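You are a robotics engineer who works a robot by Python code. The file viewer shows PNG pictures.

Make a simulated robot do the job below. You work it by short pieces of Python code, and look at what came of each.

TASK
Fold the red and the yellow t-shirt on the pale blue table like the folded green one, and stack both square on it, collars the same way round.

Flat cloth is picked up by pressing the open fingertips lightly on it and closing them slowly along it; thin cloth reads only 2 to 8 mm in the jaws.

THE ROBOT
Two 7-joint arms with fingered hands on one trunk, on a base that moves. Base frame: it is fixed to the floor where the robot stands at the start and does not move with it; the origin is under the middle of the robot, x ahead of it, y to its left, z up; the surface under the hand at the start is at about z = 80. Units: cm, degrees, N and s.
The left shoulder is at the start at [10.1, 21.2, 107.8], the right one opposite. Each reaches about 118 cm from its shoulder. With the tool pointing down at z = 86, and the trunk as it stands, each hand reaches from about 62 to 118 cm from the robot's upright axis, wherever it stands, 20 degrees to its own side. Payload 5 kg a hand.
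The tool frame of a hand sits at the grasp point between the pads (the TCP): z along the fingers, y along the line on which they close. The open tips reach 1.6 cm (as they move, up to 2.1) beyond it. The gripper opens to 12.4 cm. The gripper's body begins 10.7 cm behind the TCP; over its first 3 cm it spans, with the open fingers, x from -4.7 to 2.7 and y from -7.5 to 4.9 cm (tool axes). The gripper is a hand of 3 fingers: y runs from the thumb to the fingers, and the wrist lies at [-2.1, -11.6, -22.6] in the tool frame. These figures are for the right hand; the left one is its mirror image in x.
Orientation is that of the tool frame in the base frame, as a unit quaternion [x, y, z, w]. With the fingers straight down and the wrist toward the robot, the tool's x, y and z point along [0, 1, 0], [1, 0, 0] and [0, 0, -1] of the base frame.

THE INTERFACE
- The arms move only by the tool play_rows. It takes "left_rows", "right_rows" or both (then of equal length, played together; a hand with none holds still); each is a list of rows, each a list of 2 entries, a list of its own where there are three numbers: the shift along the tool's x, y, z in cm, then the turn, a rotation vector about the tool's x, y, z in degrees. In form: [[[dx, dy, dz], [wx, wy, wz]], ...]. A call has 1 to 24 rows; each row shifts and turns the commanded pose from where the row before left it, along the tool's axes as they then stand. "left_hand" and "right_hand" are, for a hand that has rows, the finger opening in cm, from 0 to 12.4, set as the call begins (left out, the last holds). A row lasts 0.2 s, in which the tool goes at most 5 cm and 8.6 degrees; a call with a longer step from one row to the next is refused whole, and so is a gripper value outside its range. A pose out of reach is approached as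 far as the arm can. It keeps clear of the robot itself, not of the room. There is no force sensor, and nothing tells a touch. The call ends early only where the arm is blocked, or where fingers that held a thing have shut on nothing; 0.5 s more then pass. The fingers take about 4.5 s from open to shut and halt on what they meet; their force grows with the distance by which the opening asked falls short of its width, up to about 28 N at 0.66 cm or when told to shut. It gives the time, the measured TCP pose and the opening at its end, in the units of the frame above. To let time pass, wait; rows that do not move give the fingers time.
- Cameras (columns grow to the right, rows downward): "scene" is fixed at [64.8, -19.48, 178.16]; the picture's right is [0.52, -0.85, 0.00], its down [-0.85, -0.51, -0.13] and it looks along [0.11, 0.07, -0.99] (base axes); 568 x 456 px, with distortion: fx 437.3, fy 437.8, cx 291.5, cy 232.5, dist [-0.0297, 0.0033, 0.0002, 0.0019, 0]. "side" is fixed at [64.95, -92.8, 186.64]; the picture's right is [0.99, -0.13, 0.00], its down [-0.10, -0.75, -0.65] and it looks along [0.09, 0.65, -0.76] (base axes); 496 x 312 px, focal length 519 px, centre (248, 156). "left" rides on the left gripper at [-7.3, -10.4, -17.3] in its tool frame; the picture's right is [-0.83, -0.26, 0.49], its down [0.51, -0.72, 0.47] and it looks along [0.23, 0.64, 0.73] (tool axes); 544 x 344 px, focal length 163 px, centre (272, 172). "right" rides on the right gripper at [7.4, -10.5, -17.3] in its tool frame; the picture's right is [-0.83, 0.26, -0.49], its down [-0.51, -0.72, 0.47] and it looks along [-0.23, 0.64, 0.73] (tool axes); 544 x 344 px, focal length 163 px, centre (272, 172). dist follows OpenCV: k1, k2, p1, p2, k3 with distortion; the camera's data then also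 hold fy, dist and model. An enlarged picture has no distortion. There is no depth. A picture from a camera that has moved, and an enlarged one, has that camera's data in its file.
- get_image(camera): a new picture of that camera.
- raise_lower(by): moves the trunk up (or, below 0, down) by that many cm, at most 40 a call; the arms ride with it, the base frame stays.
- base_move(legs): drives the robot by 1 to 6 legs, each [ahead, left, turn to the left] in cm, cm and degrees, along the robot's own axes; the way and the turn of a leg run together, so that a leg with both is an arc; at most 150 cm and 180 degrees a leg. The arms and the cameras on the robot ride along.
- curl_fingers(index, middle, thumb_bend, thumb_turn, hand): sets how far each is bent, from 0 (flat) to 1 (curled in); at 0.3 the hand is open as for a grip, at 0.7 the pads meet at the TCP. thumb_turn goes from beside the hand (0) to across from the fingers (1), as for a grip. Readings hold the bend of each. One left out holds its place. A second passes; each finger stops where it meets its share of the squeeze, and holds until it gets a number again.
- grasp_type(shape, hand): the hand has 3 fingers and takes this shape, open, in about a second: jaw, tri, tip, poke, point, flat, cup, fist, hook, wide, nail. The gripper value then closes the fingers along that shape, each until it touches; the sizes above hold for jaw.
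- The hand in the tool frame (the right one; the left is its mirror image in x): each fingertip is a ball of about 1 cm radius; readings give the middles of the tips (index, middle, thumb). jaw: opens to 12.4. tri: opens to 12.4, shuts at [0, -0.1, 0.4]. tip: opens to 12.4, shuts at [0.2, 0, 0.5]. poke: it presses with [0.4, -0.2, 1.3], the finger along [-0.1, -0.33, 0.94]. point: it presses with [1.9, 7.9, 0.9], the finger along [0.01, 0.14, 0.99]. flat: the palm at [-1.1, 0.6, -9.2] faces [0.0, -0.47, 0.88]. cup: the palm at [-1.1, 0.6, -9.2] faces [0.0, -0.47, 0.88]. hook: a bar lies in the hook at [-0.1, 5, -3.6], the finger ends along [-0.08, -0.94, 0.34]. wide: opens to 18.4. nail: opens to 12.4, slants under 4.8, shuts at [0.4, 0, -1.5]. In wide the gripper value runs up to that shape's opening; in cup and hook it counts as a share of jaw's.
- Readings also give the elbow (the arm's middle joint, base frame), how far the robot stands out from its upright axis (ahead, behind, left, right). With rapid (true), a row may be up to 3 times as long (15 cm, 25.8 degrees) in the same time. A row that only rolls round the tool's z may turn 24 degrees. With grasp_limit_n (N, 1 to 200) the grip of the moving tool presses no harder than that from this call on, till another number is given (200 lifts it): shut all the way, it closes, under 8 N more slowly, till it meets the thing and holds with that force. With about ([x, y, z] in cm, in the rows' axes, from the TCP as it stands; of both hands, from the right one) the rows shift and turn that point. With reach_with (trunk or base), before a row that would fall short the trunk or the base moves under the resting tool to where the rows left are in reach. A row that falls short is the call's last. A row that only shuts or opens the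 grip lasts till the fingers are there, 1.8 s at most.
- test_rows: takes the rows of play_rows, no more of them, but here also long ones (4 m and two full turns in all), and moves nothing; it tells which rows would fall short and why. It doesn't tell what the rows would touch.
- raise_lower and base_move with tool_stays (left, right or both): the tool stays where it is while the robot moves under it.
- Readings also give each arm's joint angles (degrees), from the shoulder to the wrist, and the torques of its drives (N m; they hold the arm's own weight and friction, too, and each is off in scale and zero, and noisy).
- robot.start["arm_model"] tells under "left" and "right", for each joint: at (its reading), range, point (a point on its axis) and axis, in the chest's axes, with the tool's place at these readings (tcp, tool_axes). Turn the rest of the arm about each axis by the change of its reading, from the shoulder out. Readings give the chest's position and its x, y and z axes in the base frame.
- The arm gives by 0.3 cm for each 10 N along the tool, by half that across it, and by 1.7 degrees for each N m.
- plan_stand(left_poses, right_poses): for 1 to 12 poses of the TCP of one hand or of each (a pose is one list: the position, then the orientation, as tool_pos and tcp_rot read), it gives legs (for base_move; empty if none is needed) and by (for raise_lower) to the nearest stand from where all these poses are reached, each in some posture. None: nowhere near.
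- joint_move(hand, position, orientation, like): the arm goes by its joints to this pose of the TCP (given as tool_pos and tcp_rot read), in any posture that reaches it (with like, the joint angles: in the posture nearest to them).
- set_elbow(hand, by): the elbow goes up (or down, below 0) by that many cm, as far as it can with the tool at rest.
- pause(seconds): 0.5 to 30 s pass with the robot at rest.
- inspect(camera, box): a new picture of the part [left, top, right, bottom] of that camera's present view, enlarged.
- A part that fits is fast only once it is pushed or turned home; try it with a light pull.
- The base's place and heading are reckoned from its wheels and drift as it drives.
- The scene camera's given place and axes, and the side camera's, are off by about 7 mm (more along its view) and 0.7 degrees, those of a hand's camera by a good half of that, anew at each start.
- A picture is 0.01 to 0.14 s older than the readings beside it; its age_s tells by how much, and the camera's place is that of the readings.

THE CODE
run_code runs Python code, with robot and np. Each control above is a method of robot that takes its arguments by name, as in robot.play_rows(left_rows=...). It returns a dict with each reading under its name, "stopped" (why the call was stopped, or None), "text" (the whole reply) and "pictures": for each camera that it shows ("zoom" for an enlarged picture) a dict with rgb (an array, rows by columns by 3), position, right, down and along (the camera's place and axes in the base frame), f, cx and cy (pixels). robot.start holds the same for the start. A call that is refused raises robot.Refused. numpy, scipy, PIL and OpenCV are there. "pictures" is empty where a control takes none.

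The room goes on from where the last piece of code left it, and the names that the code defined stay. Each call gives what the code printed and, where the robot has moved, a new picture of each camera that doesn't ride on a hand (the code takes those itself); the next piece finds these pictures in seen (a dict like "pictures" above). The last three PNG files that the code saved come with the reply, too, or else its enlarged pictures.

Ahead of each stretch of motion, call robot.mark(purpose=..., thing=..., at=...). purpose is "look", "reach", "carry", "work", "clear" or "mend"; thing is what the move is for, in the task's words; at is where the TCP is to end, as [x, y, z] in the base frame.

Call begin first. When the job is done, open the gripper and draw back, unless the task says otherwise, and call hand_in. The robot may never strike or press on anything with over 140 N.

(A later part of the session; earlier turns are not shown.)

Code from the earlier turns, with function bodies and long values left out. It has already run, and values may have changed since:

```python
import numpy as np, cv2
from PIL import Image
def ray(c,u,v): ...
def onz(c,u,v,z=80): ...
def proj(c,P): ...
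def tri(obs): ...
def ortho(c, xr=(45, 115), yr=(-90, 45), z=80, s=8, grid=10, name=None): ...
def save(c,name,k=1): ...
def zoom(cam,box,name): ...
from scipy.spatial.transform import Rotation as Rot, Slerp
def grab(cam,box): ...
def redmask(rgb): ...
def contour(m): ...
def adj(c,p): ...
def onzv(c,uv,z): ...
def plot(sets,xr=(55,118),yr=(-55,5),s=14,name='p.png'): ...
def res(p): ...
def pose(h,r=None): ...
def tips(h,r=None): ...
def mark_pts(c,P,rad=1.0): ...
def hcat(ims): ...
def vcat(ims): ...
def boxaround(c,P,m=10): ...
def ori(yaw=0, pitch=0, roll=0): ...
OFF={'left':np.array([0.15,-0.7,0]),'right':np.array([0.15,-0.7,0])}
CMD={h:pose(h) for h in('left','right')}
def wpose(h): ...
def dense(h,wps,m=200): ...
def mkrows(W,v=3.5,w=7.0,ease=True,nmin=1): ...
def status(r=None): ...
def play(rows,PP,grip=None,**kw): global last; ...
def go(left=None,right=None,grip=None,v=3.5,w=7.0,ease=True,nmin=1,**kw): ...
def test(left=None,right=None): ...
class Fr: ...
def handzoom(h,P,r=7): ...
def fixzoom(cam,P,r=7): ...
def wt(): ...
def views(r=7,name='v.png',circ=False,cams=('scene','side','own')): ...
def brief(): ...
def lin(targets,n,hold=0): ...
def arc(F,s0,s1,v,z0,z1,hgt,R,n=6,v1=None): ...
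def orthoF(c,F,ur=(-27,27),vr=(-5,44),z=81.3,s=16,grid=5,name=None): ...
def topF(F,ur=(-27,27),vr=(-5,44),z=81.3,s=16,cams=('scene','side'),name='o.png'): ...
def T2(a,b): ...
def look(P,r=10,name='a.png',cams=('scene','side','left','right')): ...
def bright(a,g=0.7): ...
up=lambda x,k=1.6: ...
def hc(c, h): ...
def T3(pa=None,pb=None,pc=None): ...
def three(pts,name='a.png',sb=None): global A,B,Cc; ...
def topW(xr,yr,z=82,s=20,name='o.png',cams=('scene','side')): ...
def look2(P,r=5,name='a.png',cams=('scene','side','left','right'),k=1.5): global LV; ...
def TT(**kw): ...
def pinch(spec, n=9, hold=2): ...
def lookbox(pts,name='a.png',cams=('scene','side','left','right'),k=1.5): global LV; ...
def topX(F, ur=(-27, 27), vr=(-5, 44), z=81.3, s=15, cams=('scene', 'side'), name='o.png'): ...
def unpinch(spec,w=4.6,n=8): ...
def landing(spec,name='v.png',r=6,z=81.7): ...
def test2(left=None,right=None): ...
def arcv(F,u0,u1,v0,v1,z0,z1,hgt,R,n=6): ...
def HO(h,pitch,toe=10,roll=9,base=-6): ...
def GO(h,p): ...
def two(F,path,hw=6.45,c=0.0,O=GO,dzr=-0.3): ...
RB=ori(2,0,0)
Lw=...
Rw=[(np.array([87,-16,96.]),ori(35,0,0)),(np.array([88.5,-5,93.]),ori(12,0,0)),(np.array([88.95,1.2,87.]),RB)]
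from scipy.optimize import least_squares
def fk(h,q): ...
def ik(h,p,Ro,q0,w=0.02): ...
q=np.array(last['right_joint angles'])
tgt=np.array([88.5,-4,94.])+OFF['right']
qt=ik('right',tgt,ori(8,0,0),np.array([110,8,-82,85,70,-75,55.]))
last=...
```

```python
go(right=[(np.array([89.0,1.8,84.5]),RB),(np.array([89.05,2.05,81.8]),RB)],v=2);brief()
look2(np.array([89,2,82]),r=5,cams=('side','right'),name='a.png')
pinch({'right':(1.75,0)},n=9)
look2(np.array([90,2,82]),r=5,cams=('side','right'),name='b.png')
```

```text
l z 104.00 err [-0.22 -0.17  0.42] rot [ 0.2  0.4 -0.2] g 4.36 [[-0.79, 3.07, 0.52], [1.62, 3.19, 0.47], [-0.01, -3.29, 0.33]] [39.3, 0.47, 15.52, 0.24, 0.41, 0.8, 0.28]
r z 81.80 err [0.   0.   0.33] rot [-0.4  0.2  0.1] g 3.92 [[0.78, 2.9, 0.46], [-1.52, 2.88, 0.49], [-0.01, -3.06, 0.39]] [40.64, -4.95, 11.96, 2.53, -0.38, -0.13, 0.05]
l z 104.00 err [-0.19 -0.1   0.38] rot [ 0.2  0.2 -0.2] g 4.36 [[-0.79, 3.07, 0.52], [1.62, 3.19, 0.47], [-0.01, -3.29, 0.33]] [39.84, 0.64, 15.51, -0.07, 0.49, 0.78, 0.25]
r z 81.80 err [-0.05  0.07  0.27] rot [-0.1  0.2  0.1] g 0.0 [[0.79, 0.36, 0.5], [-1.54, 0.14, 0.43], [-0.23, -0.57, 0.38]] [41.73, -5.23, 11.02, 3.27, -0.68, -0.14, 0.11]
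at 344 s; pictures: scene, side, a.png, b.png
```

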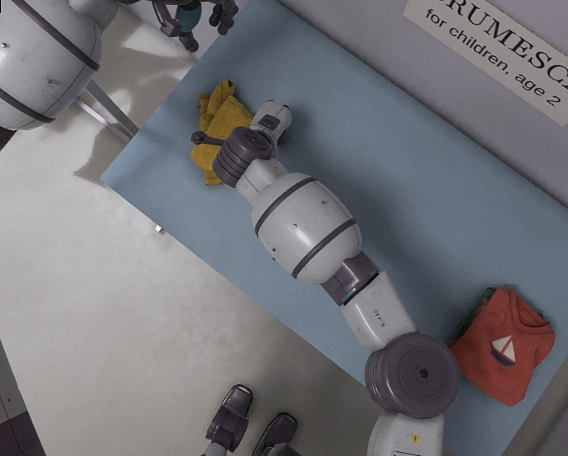

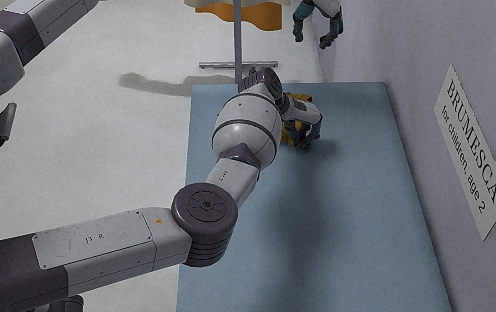

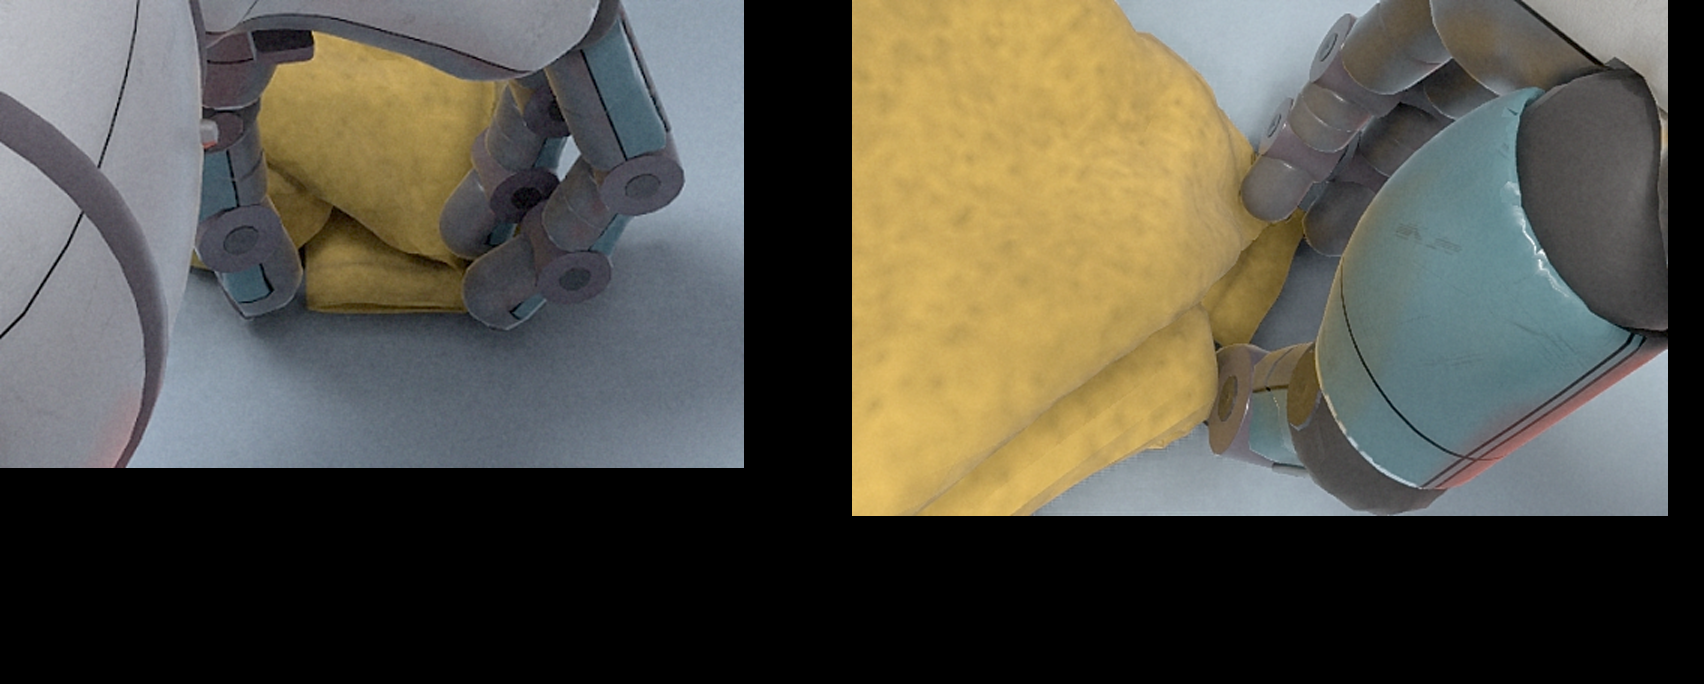

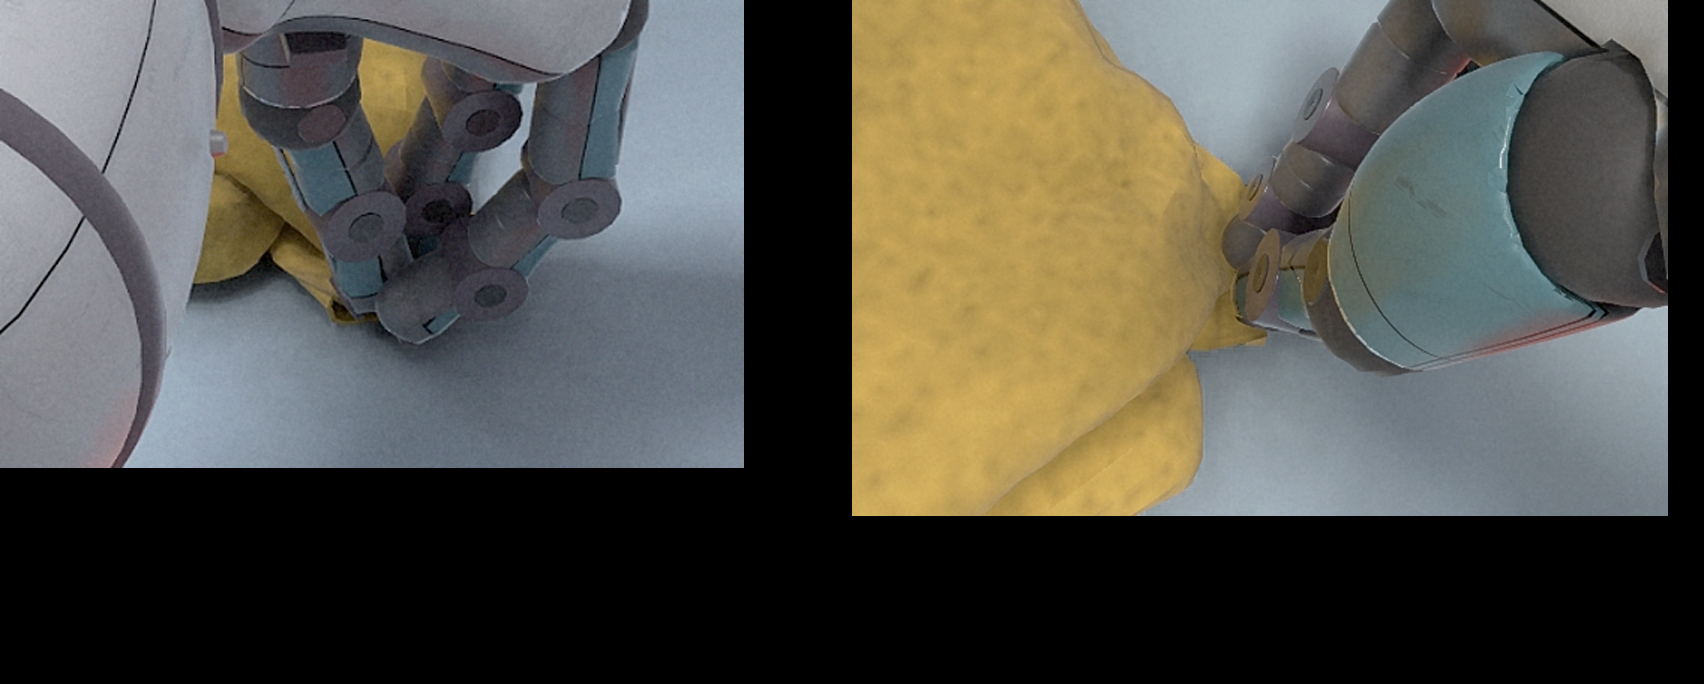

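```python
p=CMD['right'][0]-OFF['right']
robot.mark(purpose="mend",thing="yellow t-shirt, draw the hem corner out",at=list(map(float,p+[0,-9,4])))
go(right=[(p+[0,-8,0.05],RB)],v=1.5);brief()
look2(p+[0,-4,0],r=9,cams=('side','right'),name='a.png')
go(right=[(p+[0,-8.5,3.5],RB)],v=1.5);brief()
look2(p+[0,-4,0],r=9,cams=('scene','side','left','right'),name='b.png')
```

```text
l z 104.00 err [-0.18 -0.08  0.35] rot [ 0.2  0.2 -0.2] g 4.36 [[-0.79, 3.07, 0.52], [1.62, 3.19, 0.47], [-0.01, -3.29, 0.33]] [40.12, 0.44, 15.41, 0.41, 0.4, 0.74, 0.28]
r z 81.85 err [-0.08  0.17  0.24] rot [-0.1  0.2  0.1] g 0.0 [[1.04, 0.39, 0.52], [-1.54, 0.14, 0.43], [-0.1, -0.57, 0.47]] [45.21, -2.44, 13.98, 1.75, -0.86, -0.46, -0.06]
l z 104.00 err [-0.14 -0.09  0.32] rot [ 0.2  0.2 -0.1] g 4.36 [[-0.79, 3.07, 0.52], [1.62, 3.19, 0.47], [-0.01, -3.29, 0.33]] [39.76, 0.56, 15.37, 0.45, 0.35, 0.76, 0.26]
r z 85.30 err [-0.01  0.03 -0.02] rot [-0.   0.2  0.1] g 0.0 [[1.04, 0.39, 0.52], [-1.54, 0.14, 0.43], [-0.09, -0.5, 0.4]] [49.5, -3.16, 16.52, 1.7, -1.43, 0.0, 0.16]
at 348 s; pictures: scene, side, a.png, b.png
```

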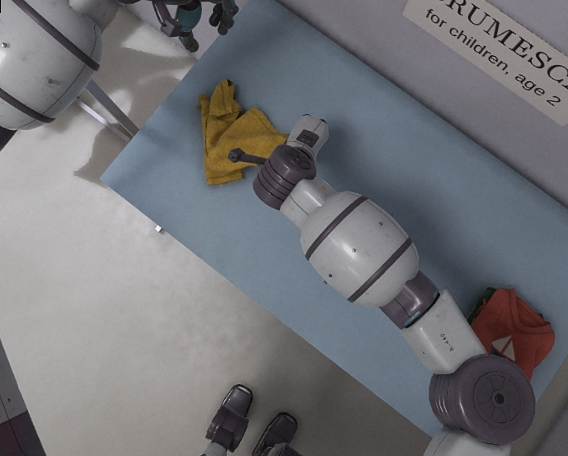

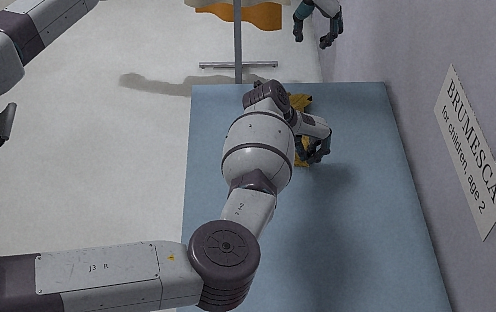

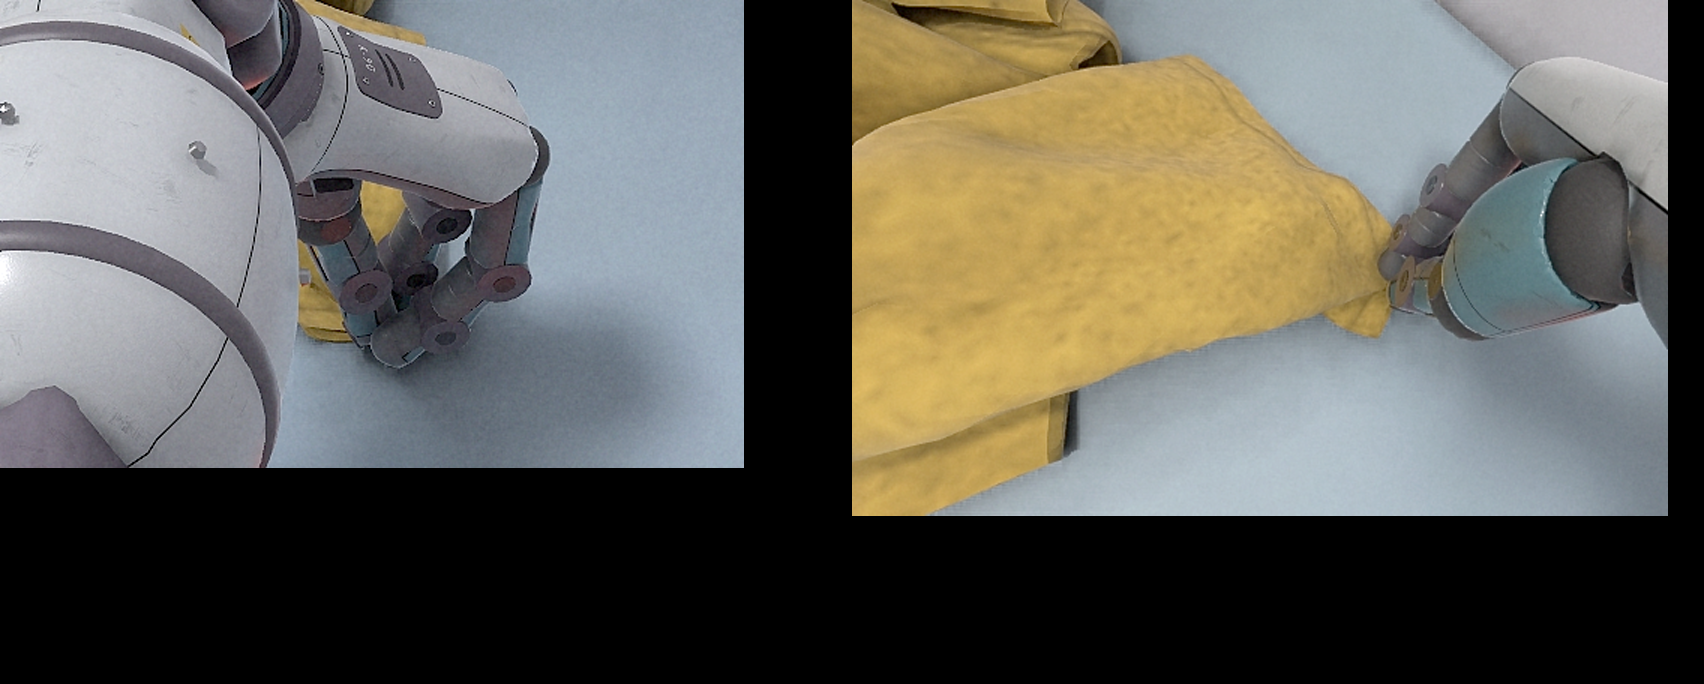

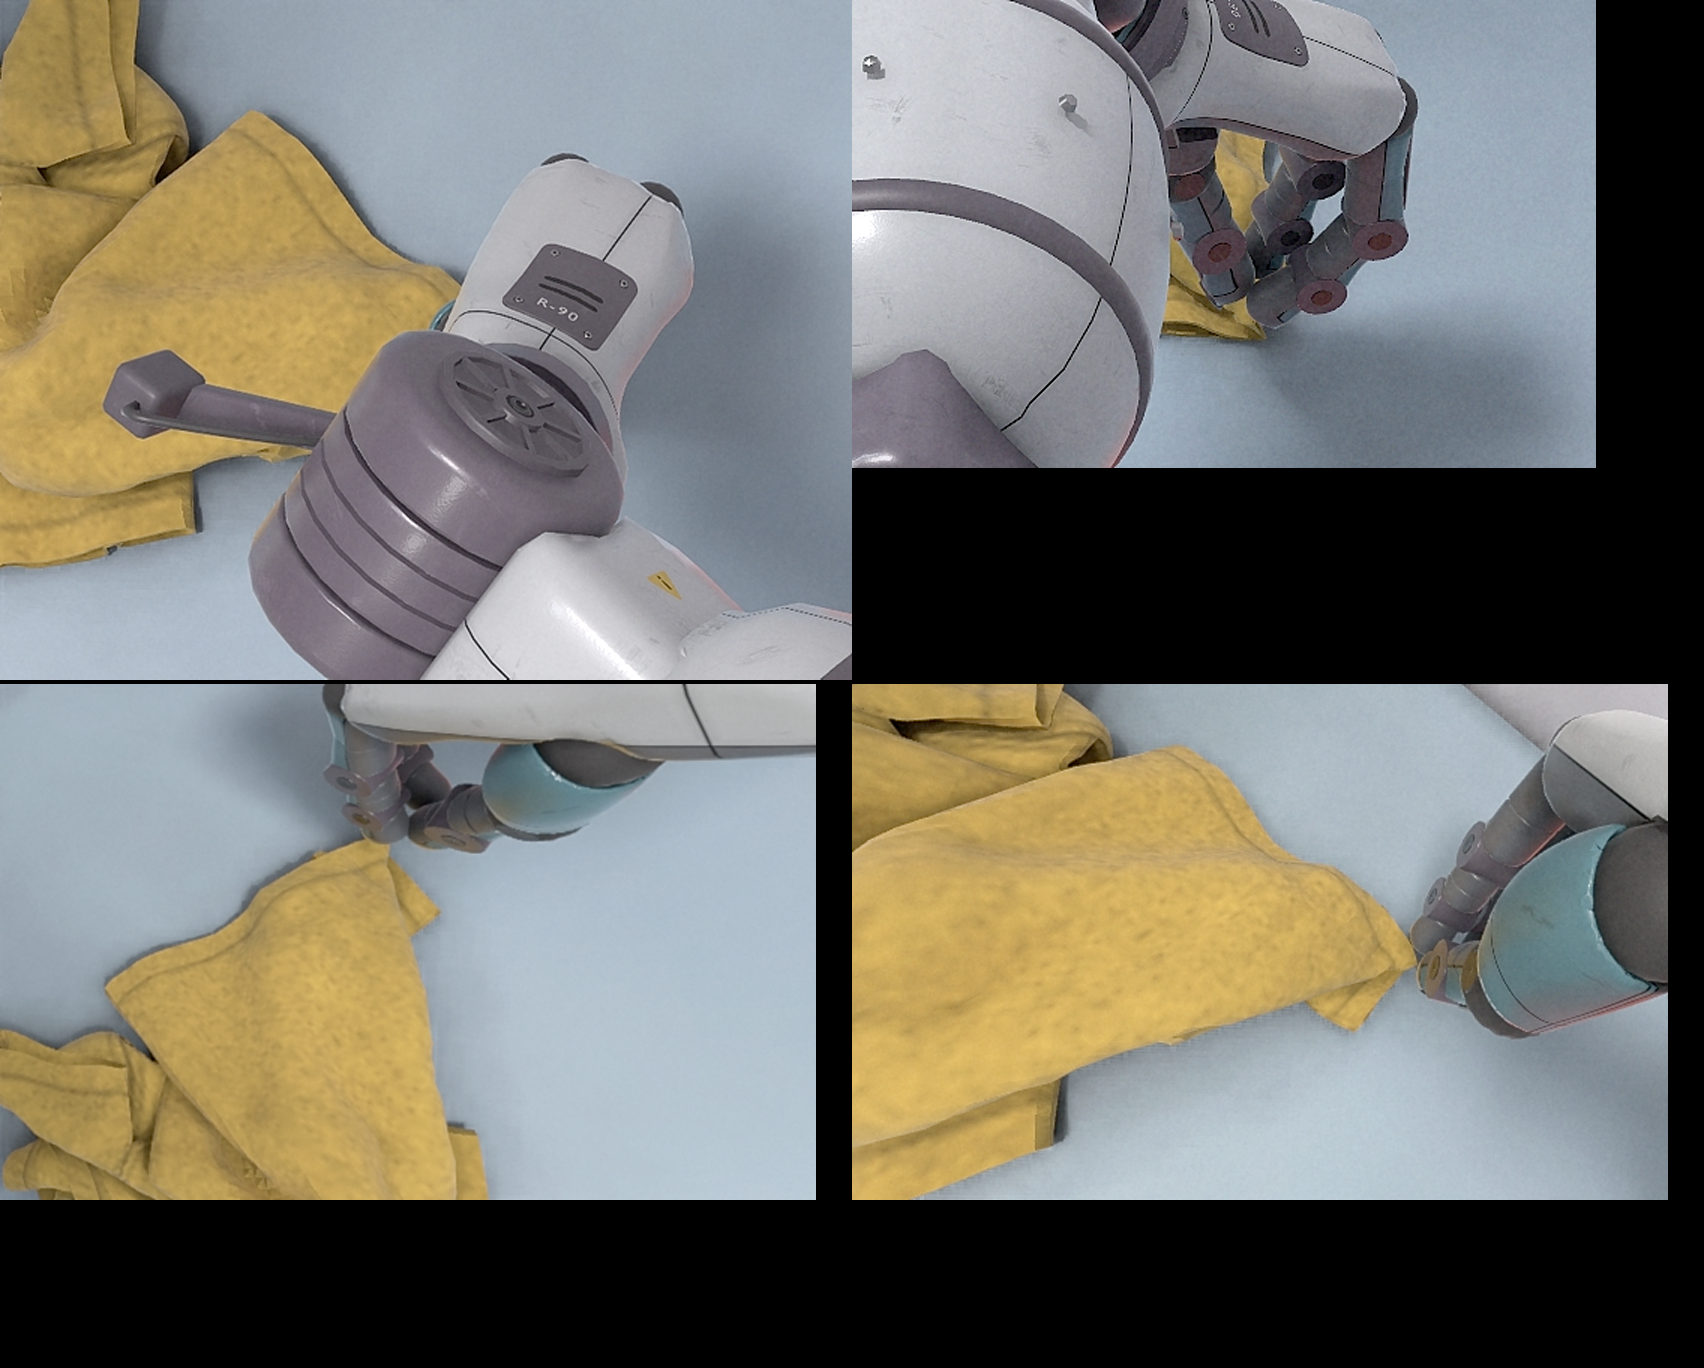

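```python
V,offs,k=LV
def OZ(cam,px,z):
    V,offs,k=LV;return np.round(onz(V[cam],(px[0]-offs[cam][0])/k,(px[1]-offs[cam][1])/k,z),1)
print('B',OZ('right',(1356,1031),81.2),OZ('left',(440,914),81.2),OZ('side',(1165,333),81.2))
print('D',OZ('right',(1416,965),81.3),OZ('side',(1264,338),81.2))
print('hem',OZ('right',(1340,868),82.5),OZ('left',(320,858),82.5),OZ('left',(250,905),82),OZ('right',(1285,848),82))
print('A',OZ('right',(1185,746),82),OZ('left',(105,988),82),OZ('scene',(252,110),82))
print('top edge',OZ('right',(1308,1001),83),OZ('left',(412,937),83))
print(TT(right=(1356,1031),left=(440,914),side=(1165,333)),TT(right=(1185,746),left=(105,988),scene=(252,110)))
print(wpose('right')[0])
```

```text
B [87.  -5.  81.2] [88.4 -5.6 81.2] [88.  -5.8 81.2]
D [91.5 -6.6 81.3] [91.9 -6.6 81.2]
hem [93.6 -0.3 82.5] [93.9 -4.2 82.5] [94.6 -0.1 82. ] [93.3  2.7 82. ]
A [95.5  9.8 82. ] [96.5  8.8 82. ] [95.5  9.3 82. ]
top edge [86.7 -2.  83. ] [88.3 -3.2 83. ]
([87.9, -5.5, 80.6], [[7.8, -7.5], [2.3, 7.6], [-3.3, 2.4]]) ([95.7, 9.3, 82.4], [[8.9, -0.5], [2.5, 8.9], [1.3, -4.3]])
[90.79893395 -6.38892588 85.3       ]
at 348 s; pictures: none, as the robot has not moved
```

```python
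RB=ori(-10,-6,0)
robot.mark(purpose="mend",thing="yellow t-shirt, right hem corner",at=[91.5,-4.2,81.9])
play(*lin({'right':(np.array([91.6,-4.2,86.0]),RB)},9),grip={'right':5.4})
landing(['right'],r=6)
print(status())
```

```text
left world [ 95.86  16.91 104.32] err [-0.14 -0.09  0.32] 0.3deg grip 4.36 q [118.9, 61.4, -82.5, 72.9, 89.1, -68.7, -3.2] elb [45.6, 25.8, 122.71]
    tips [[98.52, 15.39, 103.36], [99.26, 17.68, 103.41], [92.67, 17.75, 104.46]] tau [39.3, 1.06, 15.32, 0.13, 0.44, 0.79, 0.2]
right world [91.58 -4.24 85.99] err [-0.02 -0.04 -0.01] 0.3deg grip 5.2 q [106.3, -9.2, -88.3, 62.1, 47.0, -83.1, 83.3] elb [64.61, -45.89, 112.31]
    tips [[95.19, -3.94, 85.07], [94.87, -6.33, 85.1], [87.82, -3.73, 86.04]] tau [49.55, -3.91, 14.14, 2.65, -1.47, 0.02, 0.15]
None
at 350 s; pictures: scene, side, v.png
```

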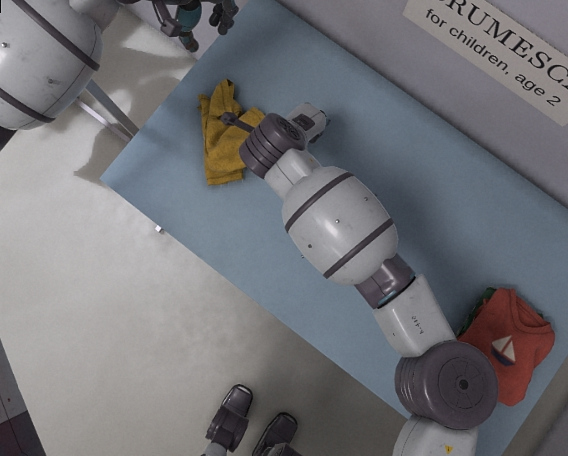

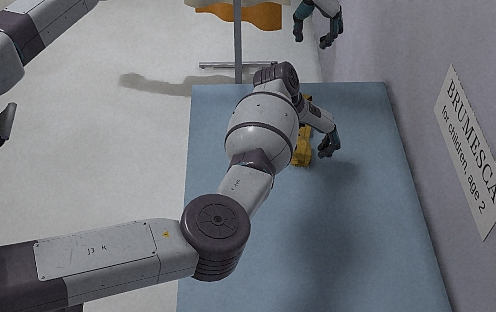

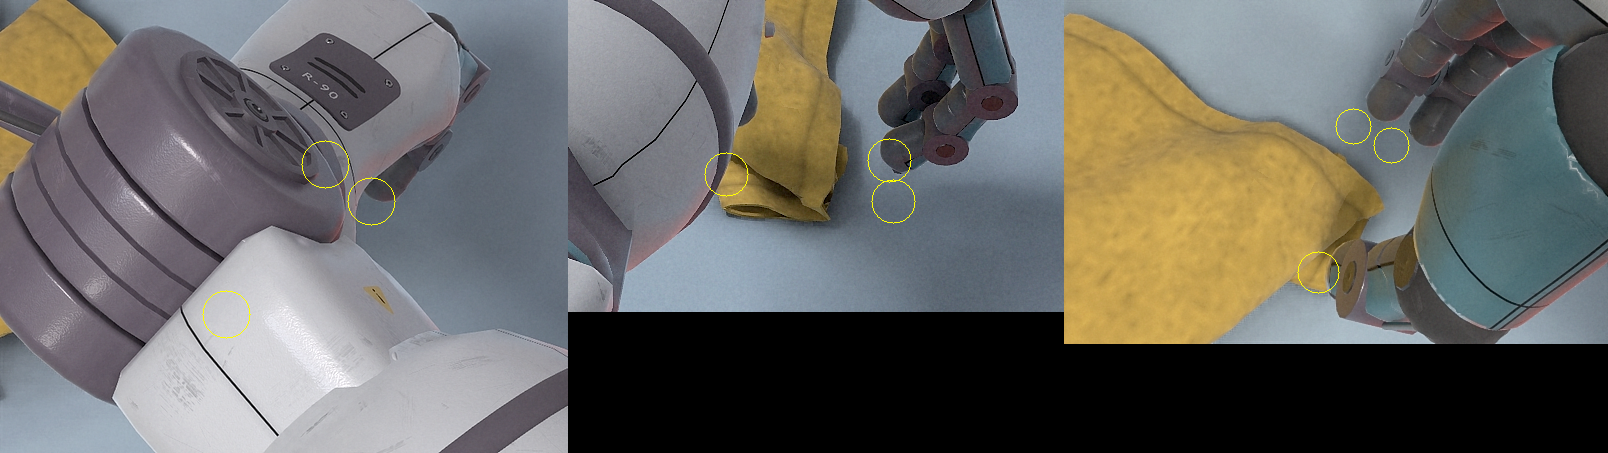

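```python
RB=ori(-10,-4,0)
go(right=[(np.array([91.6,-4.1,81.8]),RB)],v=2);brief()
pinch({'right':(-2.3,-0.15)},n=11)
look2(np.array([89,-4,82]),r=6,cams=('side','right','left'),name='b.png')
```

```text
l z 104.00 err [-0.2  -0.11  0.39] rot [ 0.2  0.2 -0.2] g 4.36 [[-0.79, 3.07, 0.52], [1.62, 3.19, 0.47], [-0.01, -3.29, 0.33]] [39.28, 0.38, 15.42, -0.18, 0.42, 0.84, 0.27]
r z 81.80 err [-0.04 -0.01  0.24] rot [-0.4  0.2 -0.1] g 5.2 [[0.91, 3.59, 0.54], [-1.64, 3.68, 0.52], [-0.14, -3.77, 0.36]] [44.79, -2.98, 12.29, 1.67, -0.76, -0.34, 0.0]
l z 104.00 err [-0.22 -0.05  0.35] rot [ 0.2  0.2 -0.2] g 4.36 [[-0.79, 3.07, 0.52], [1.62, 3.19, 0.47], [-0.01, -3.29, 0.33]] [39.93, 0.69, 15.35, 0.35, 0.5, 0.83, 0.26]
r z 81.65 err [-0.12  0.19  0.29] rot [-0.3  0.4 -0.2] g 0.0 [[0.46, 1.0, 0.45], [-1.59, 0.29, 0.37], [-0.07, -1.03, 0.45]] [43.56, -2.32, 11.8, 1.97, -0.63, -0.82, 0.02]
at 355 s; pictures: scene, side, b.png
```

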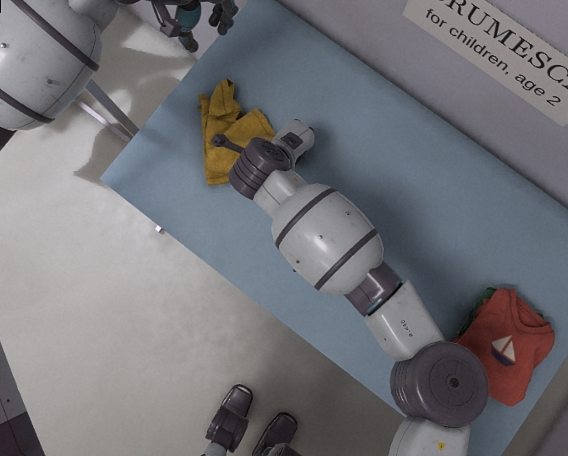

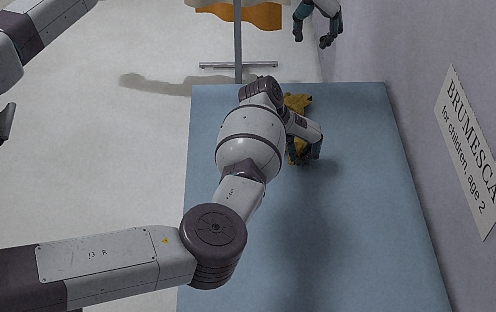

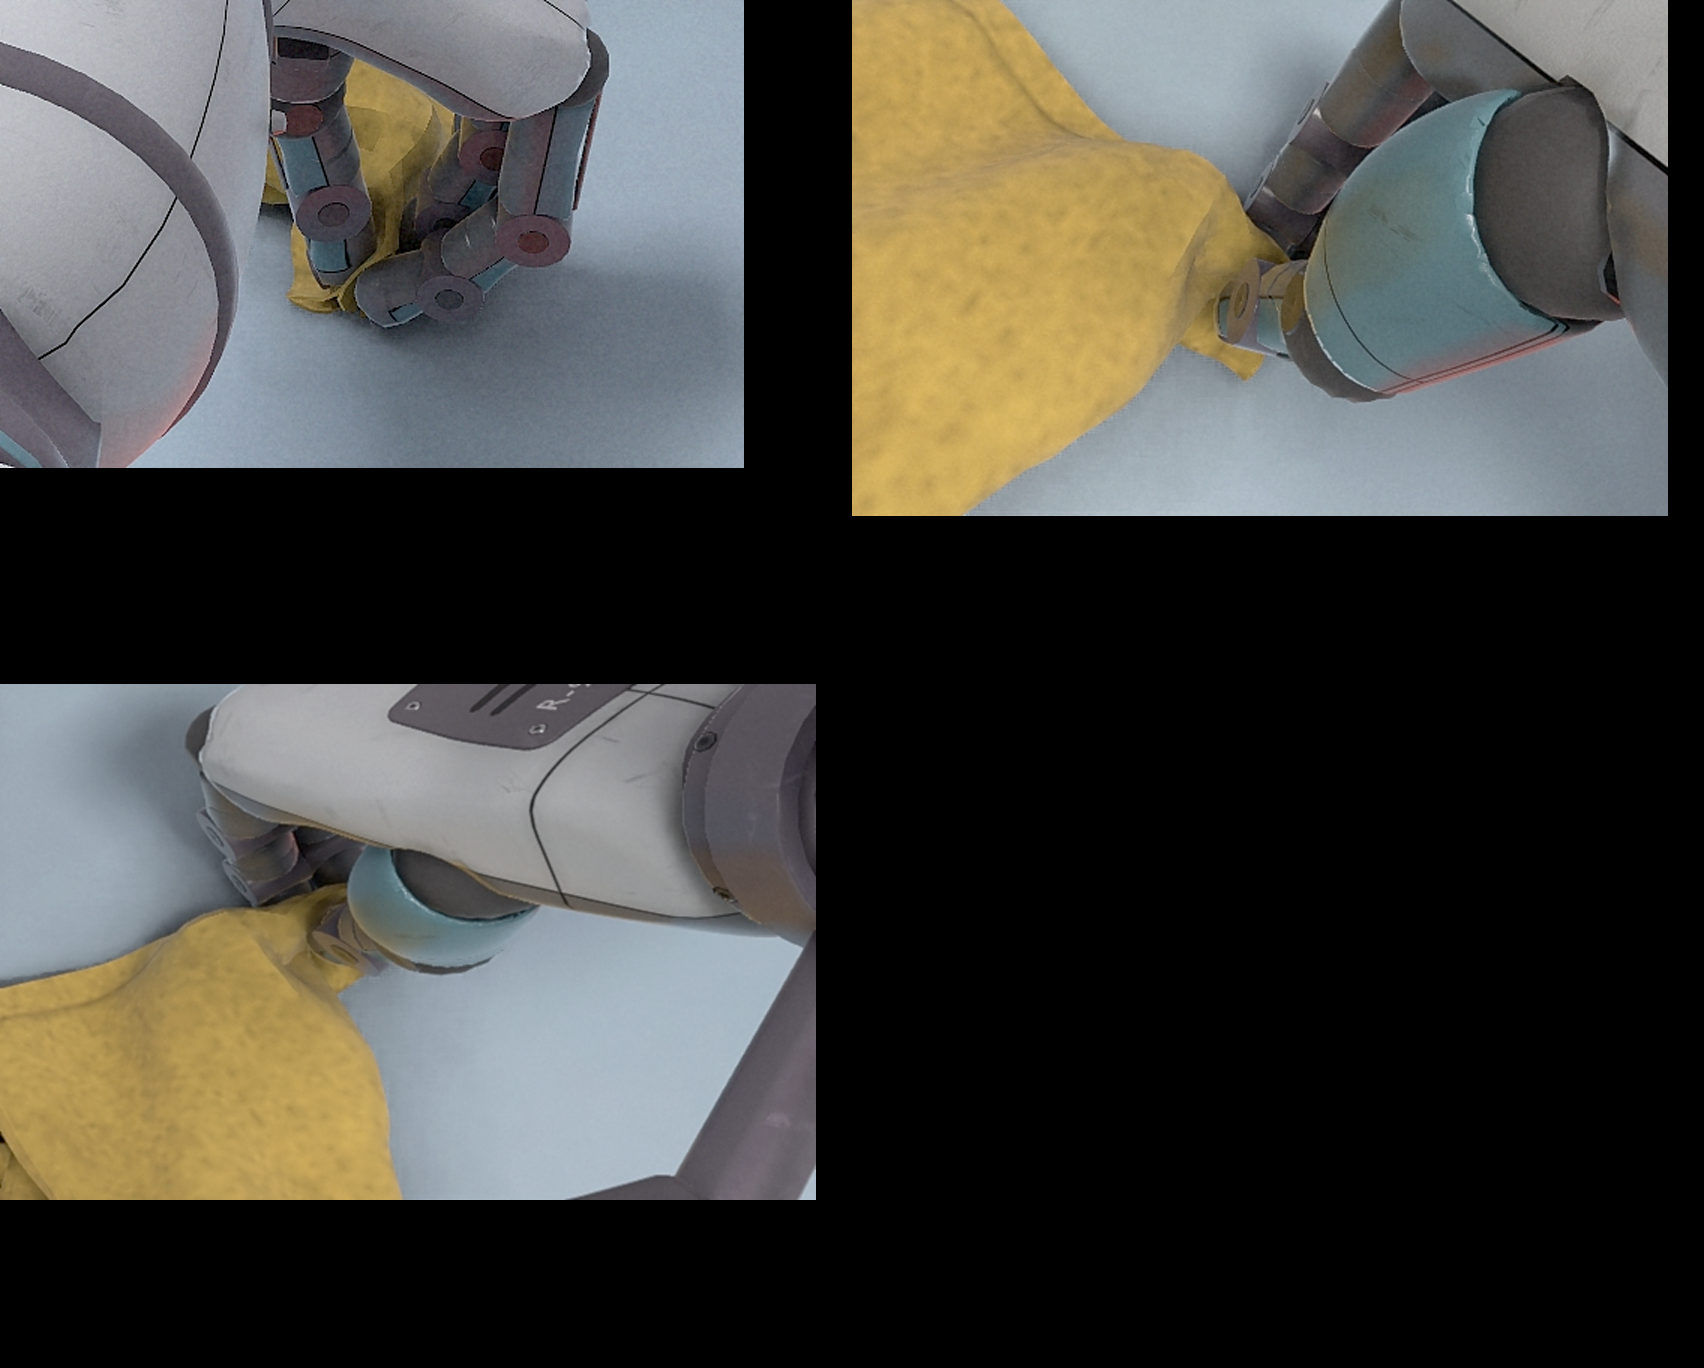

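```python
Rw=[(np.array([89,-6,92.]),ori(-5,0,0)),(np.array([88,-12,108.]),ori(10,12,0)),(np.array([88,-20,121.]),ori(25,25,0))]
r=test2(right=Rw)
robot.mark(purpose="work",thing="yellow t-shirt, shake it out",at=[88,-20,121])
go(right=Rw,v=3.2);status()
lookbox([np.array([x,y,z]) for x in(76,100) for y in(-28,0) for z in(81,118)])
```

```text
every row is in reach
right fingertips at the last pose, as now bent (base frame): [[88.8, -19.8, 120.9], [89.1, -21.9, 120.7], [87.4, -21.0, 120.2]]
left world [ 95.89  16.94 104.32] err [-0.11 -0.06  0.32] 0.4deg grip 4.36 q [118.9, 61.4, -82.5, 72.9, 89.1, -68.7, -3.2] elb [45.61, 25.78, 122.68]
    tips [[98.55, 15.42, 103.36], [99.29, 17.72, 103.41], [92.69, 17.78, 104.46]] tau [39.66, 0.11, 15.39, 0.2, 0.42, 0.68, 0.25]
right world [ 87.9  -20.   120.97] err [-0.1   0.   -0.03] 0.4deg grip 0.0 q [124.7, 24.6, -79.0, 108.6, 44.9, -69.7, 64.7] elb [63.39, -73.78, 127.5]
    tips [[88.81, -19.1, 120.88], [88.96, -21.26, 120.77], [87.45, -20.31, 120.19]] tau [45.57, 1.94, 18.47, -2.71, -1.87, 0.44, 0.31]
at 361 s; pictures: scene, side, a.png
```

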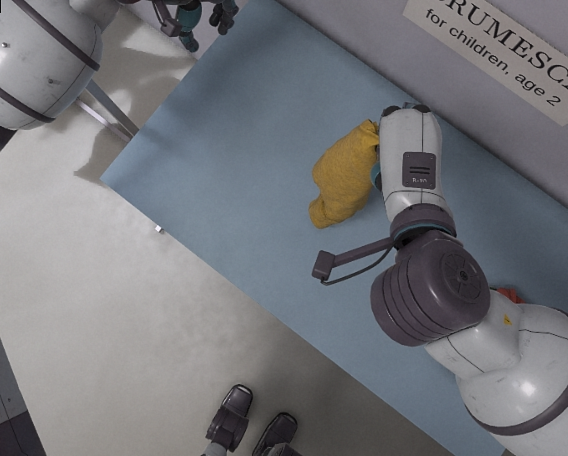

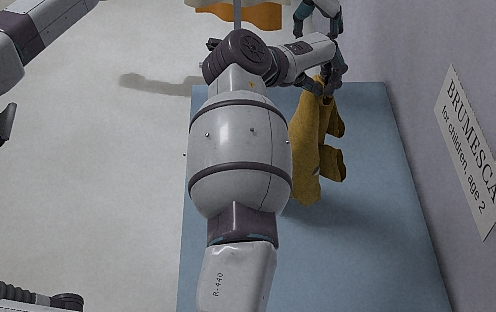

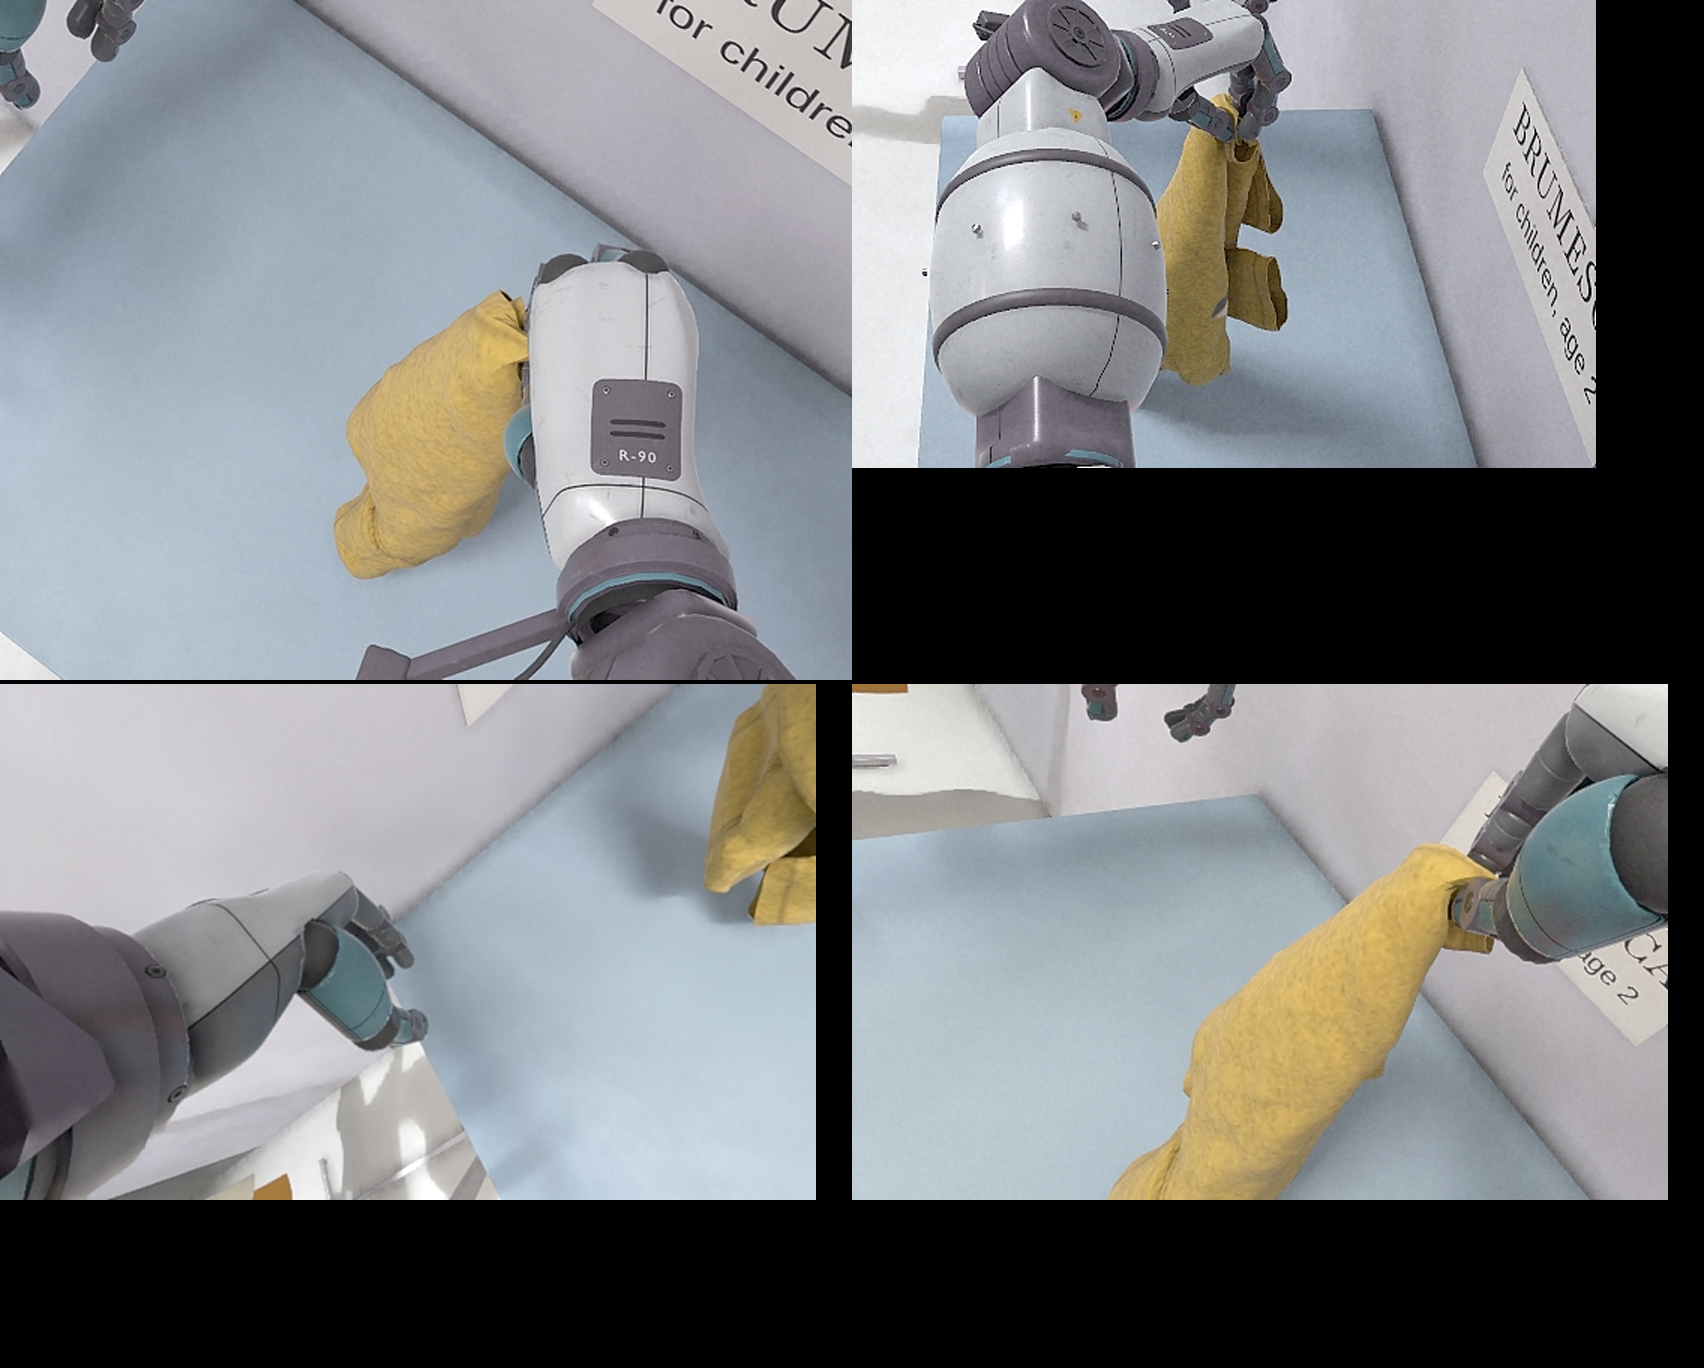

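```python
c=fixzoom('side',np.array([88,-20,98]),13);c2=fixzoom('side',np.array([87,-22,93]),6)
l=robot.get_image(camera='left')['pictures']['left'];l2=grab('left',[440,0,544,180])
Image.fromarray(hcat([cv2.resize(bright(x['rgb'],0.7),None,fx=2,fy=2,interpolation=cv2.INTER_CUBIC) for x in(c,c2)])).save('a.png')
Image.fromarray(cv2.resize(bright(l2['rgb'],0.7),None,fx=2,fy=2,interpolation=cv2.INTER_CUBIC)).save('b.png')
c3=fixzoom('scene',np.array([84,-19,98]),11)
Image.fromarray(cv2.resize(bright(c3['rgb'],0.8),None,fx=1.7,fy=1.7,interpolation=cv2.INTER_CUBIC)).save('c.png')
```

```text
at 361 s; pictures: a.png, b.png, c.png
```

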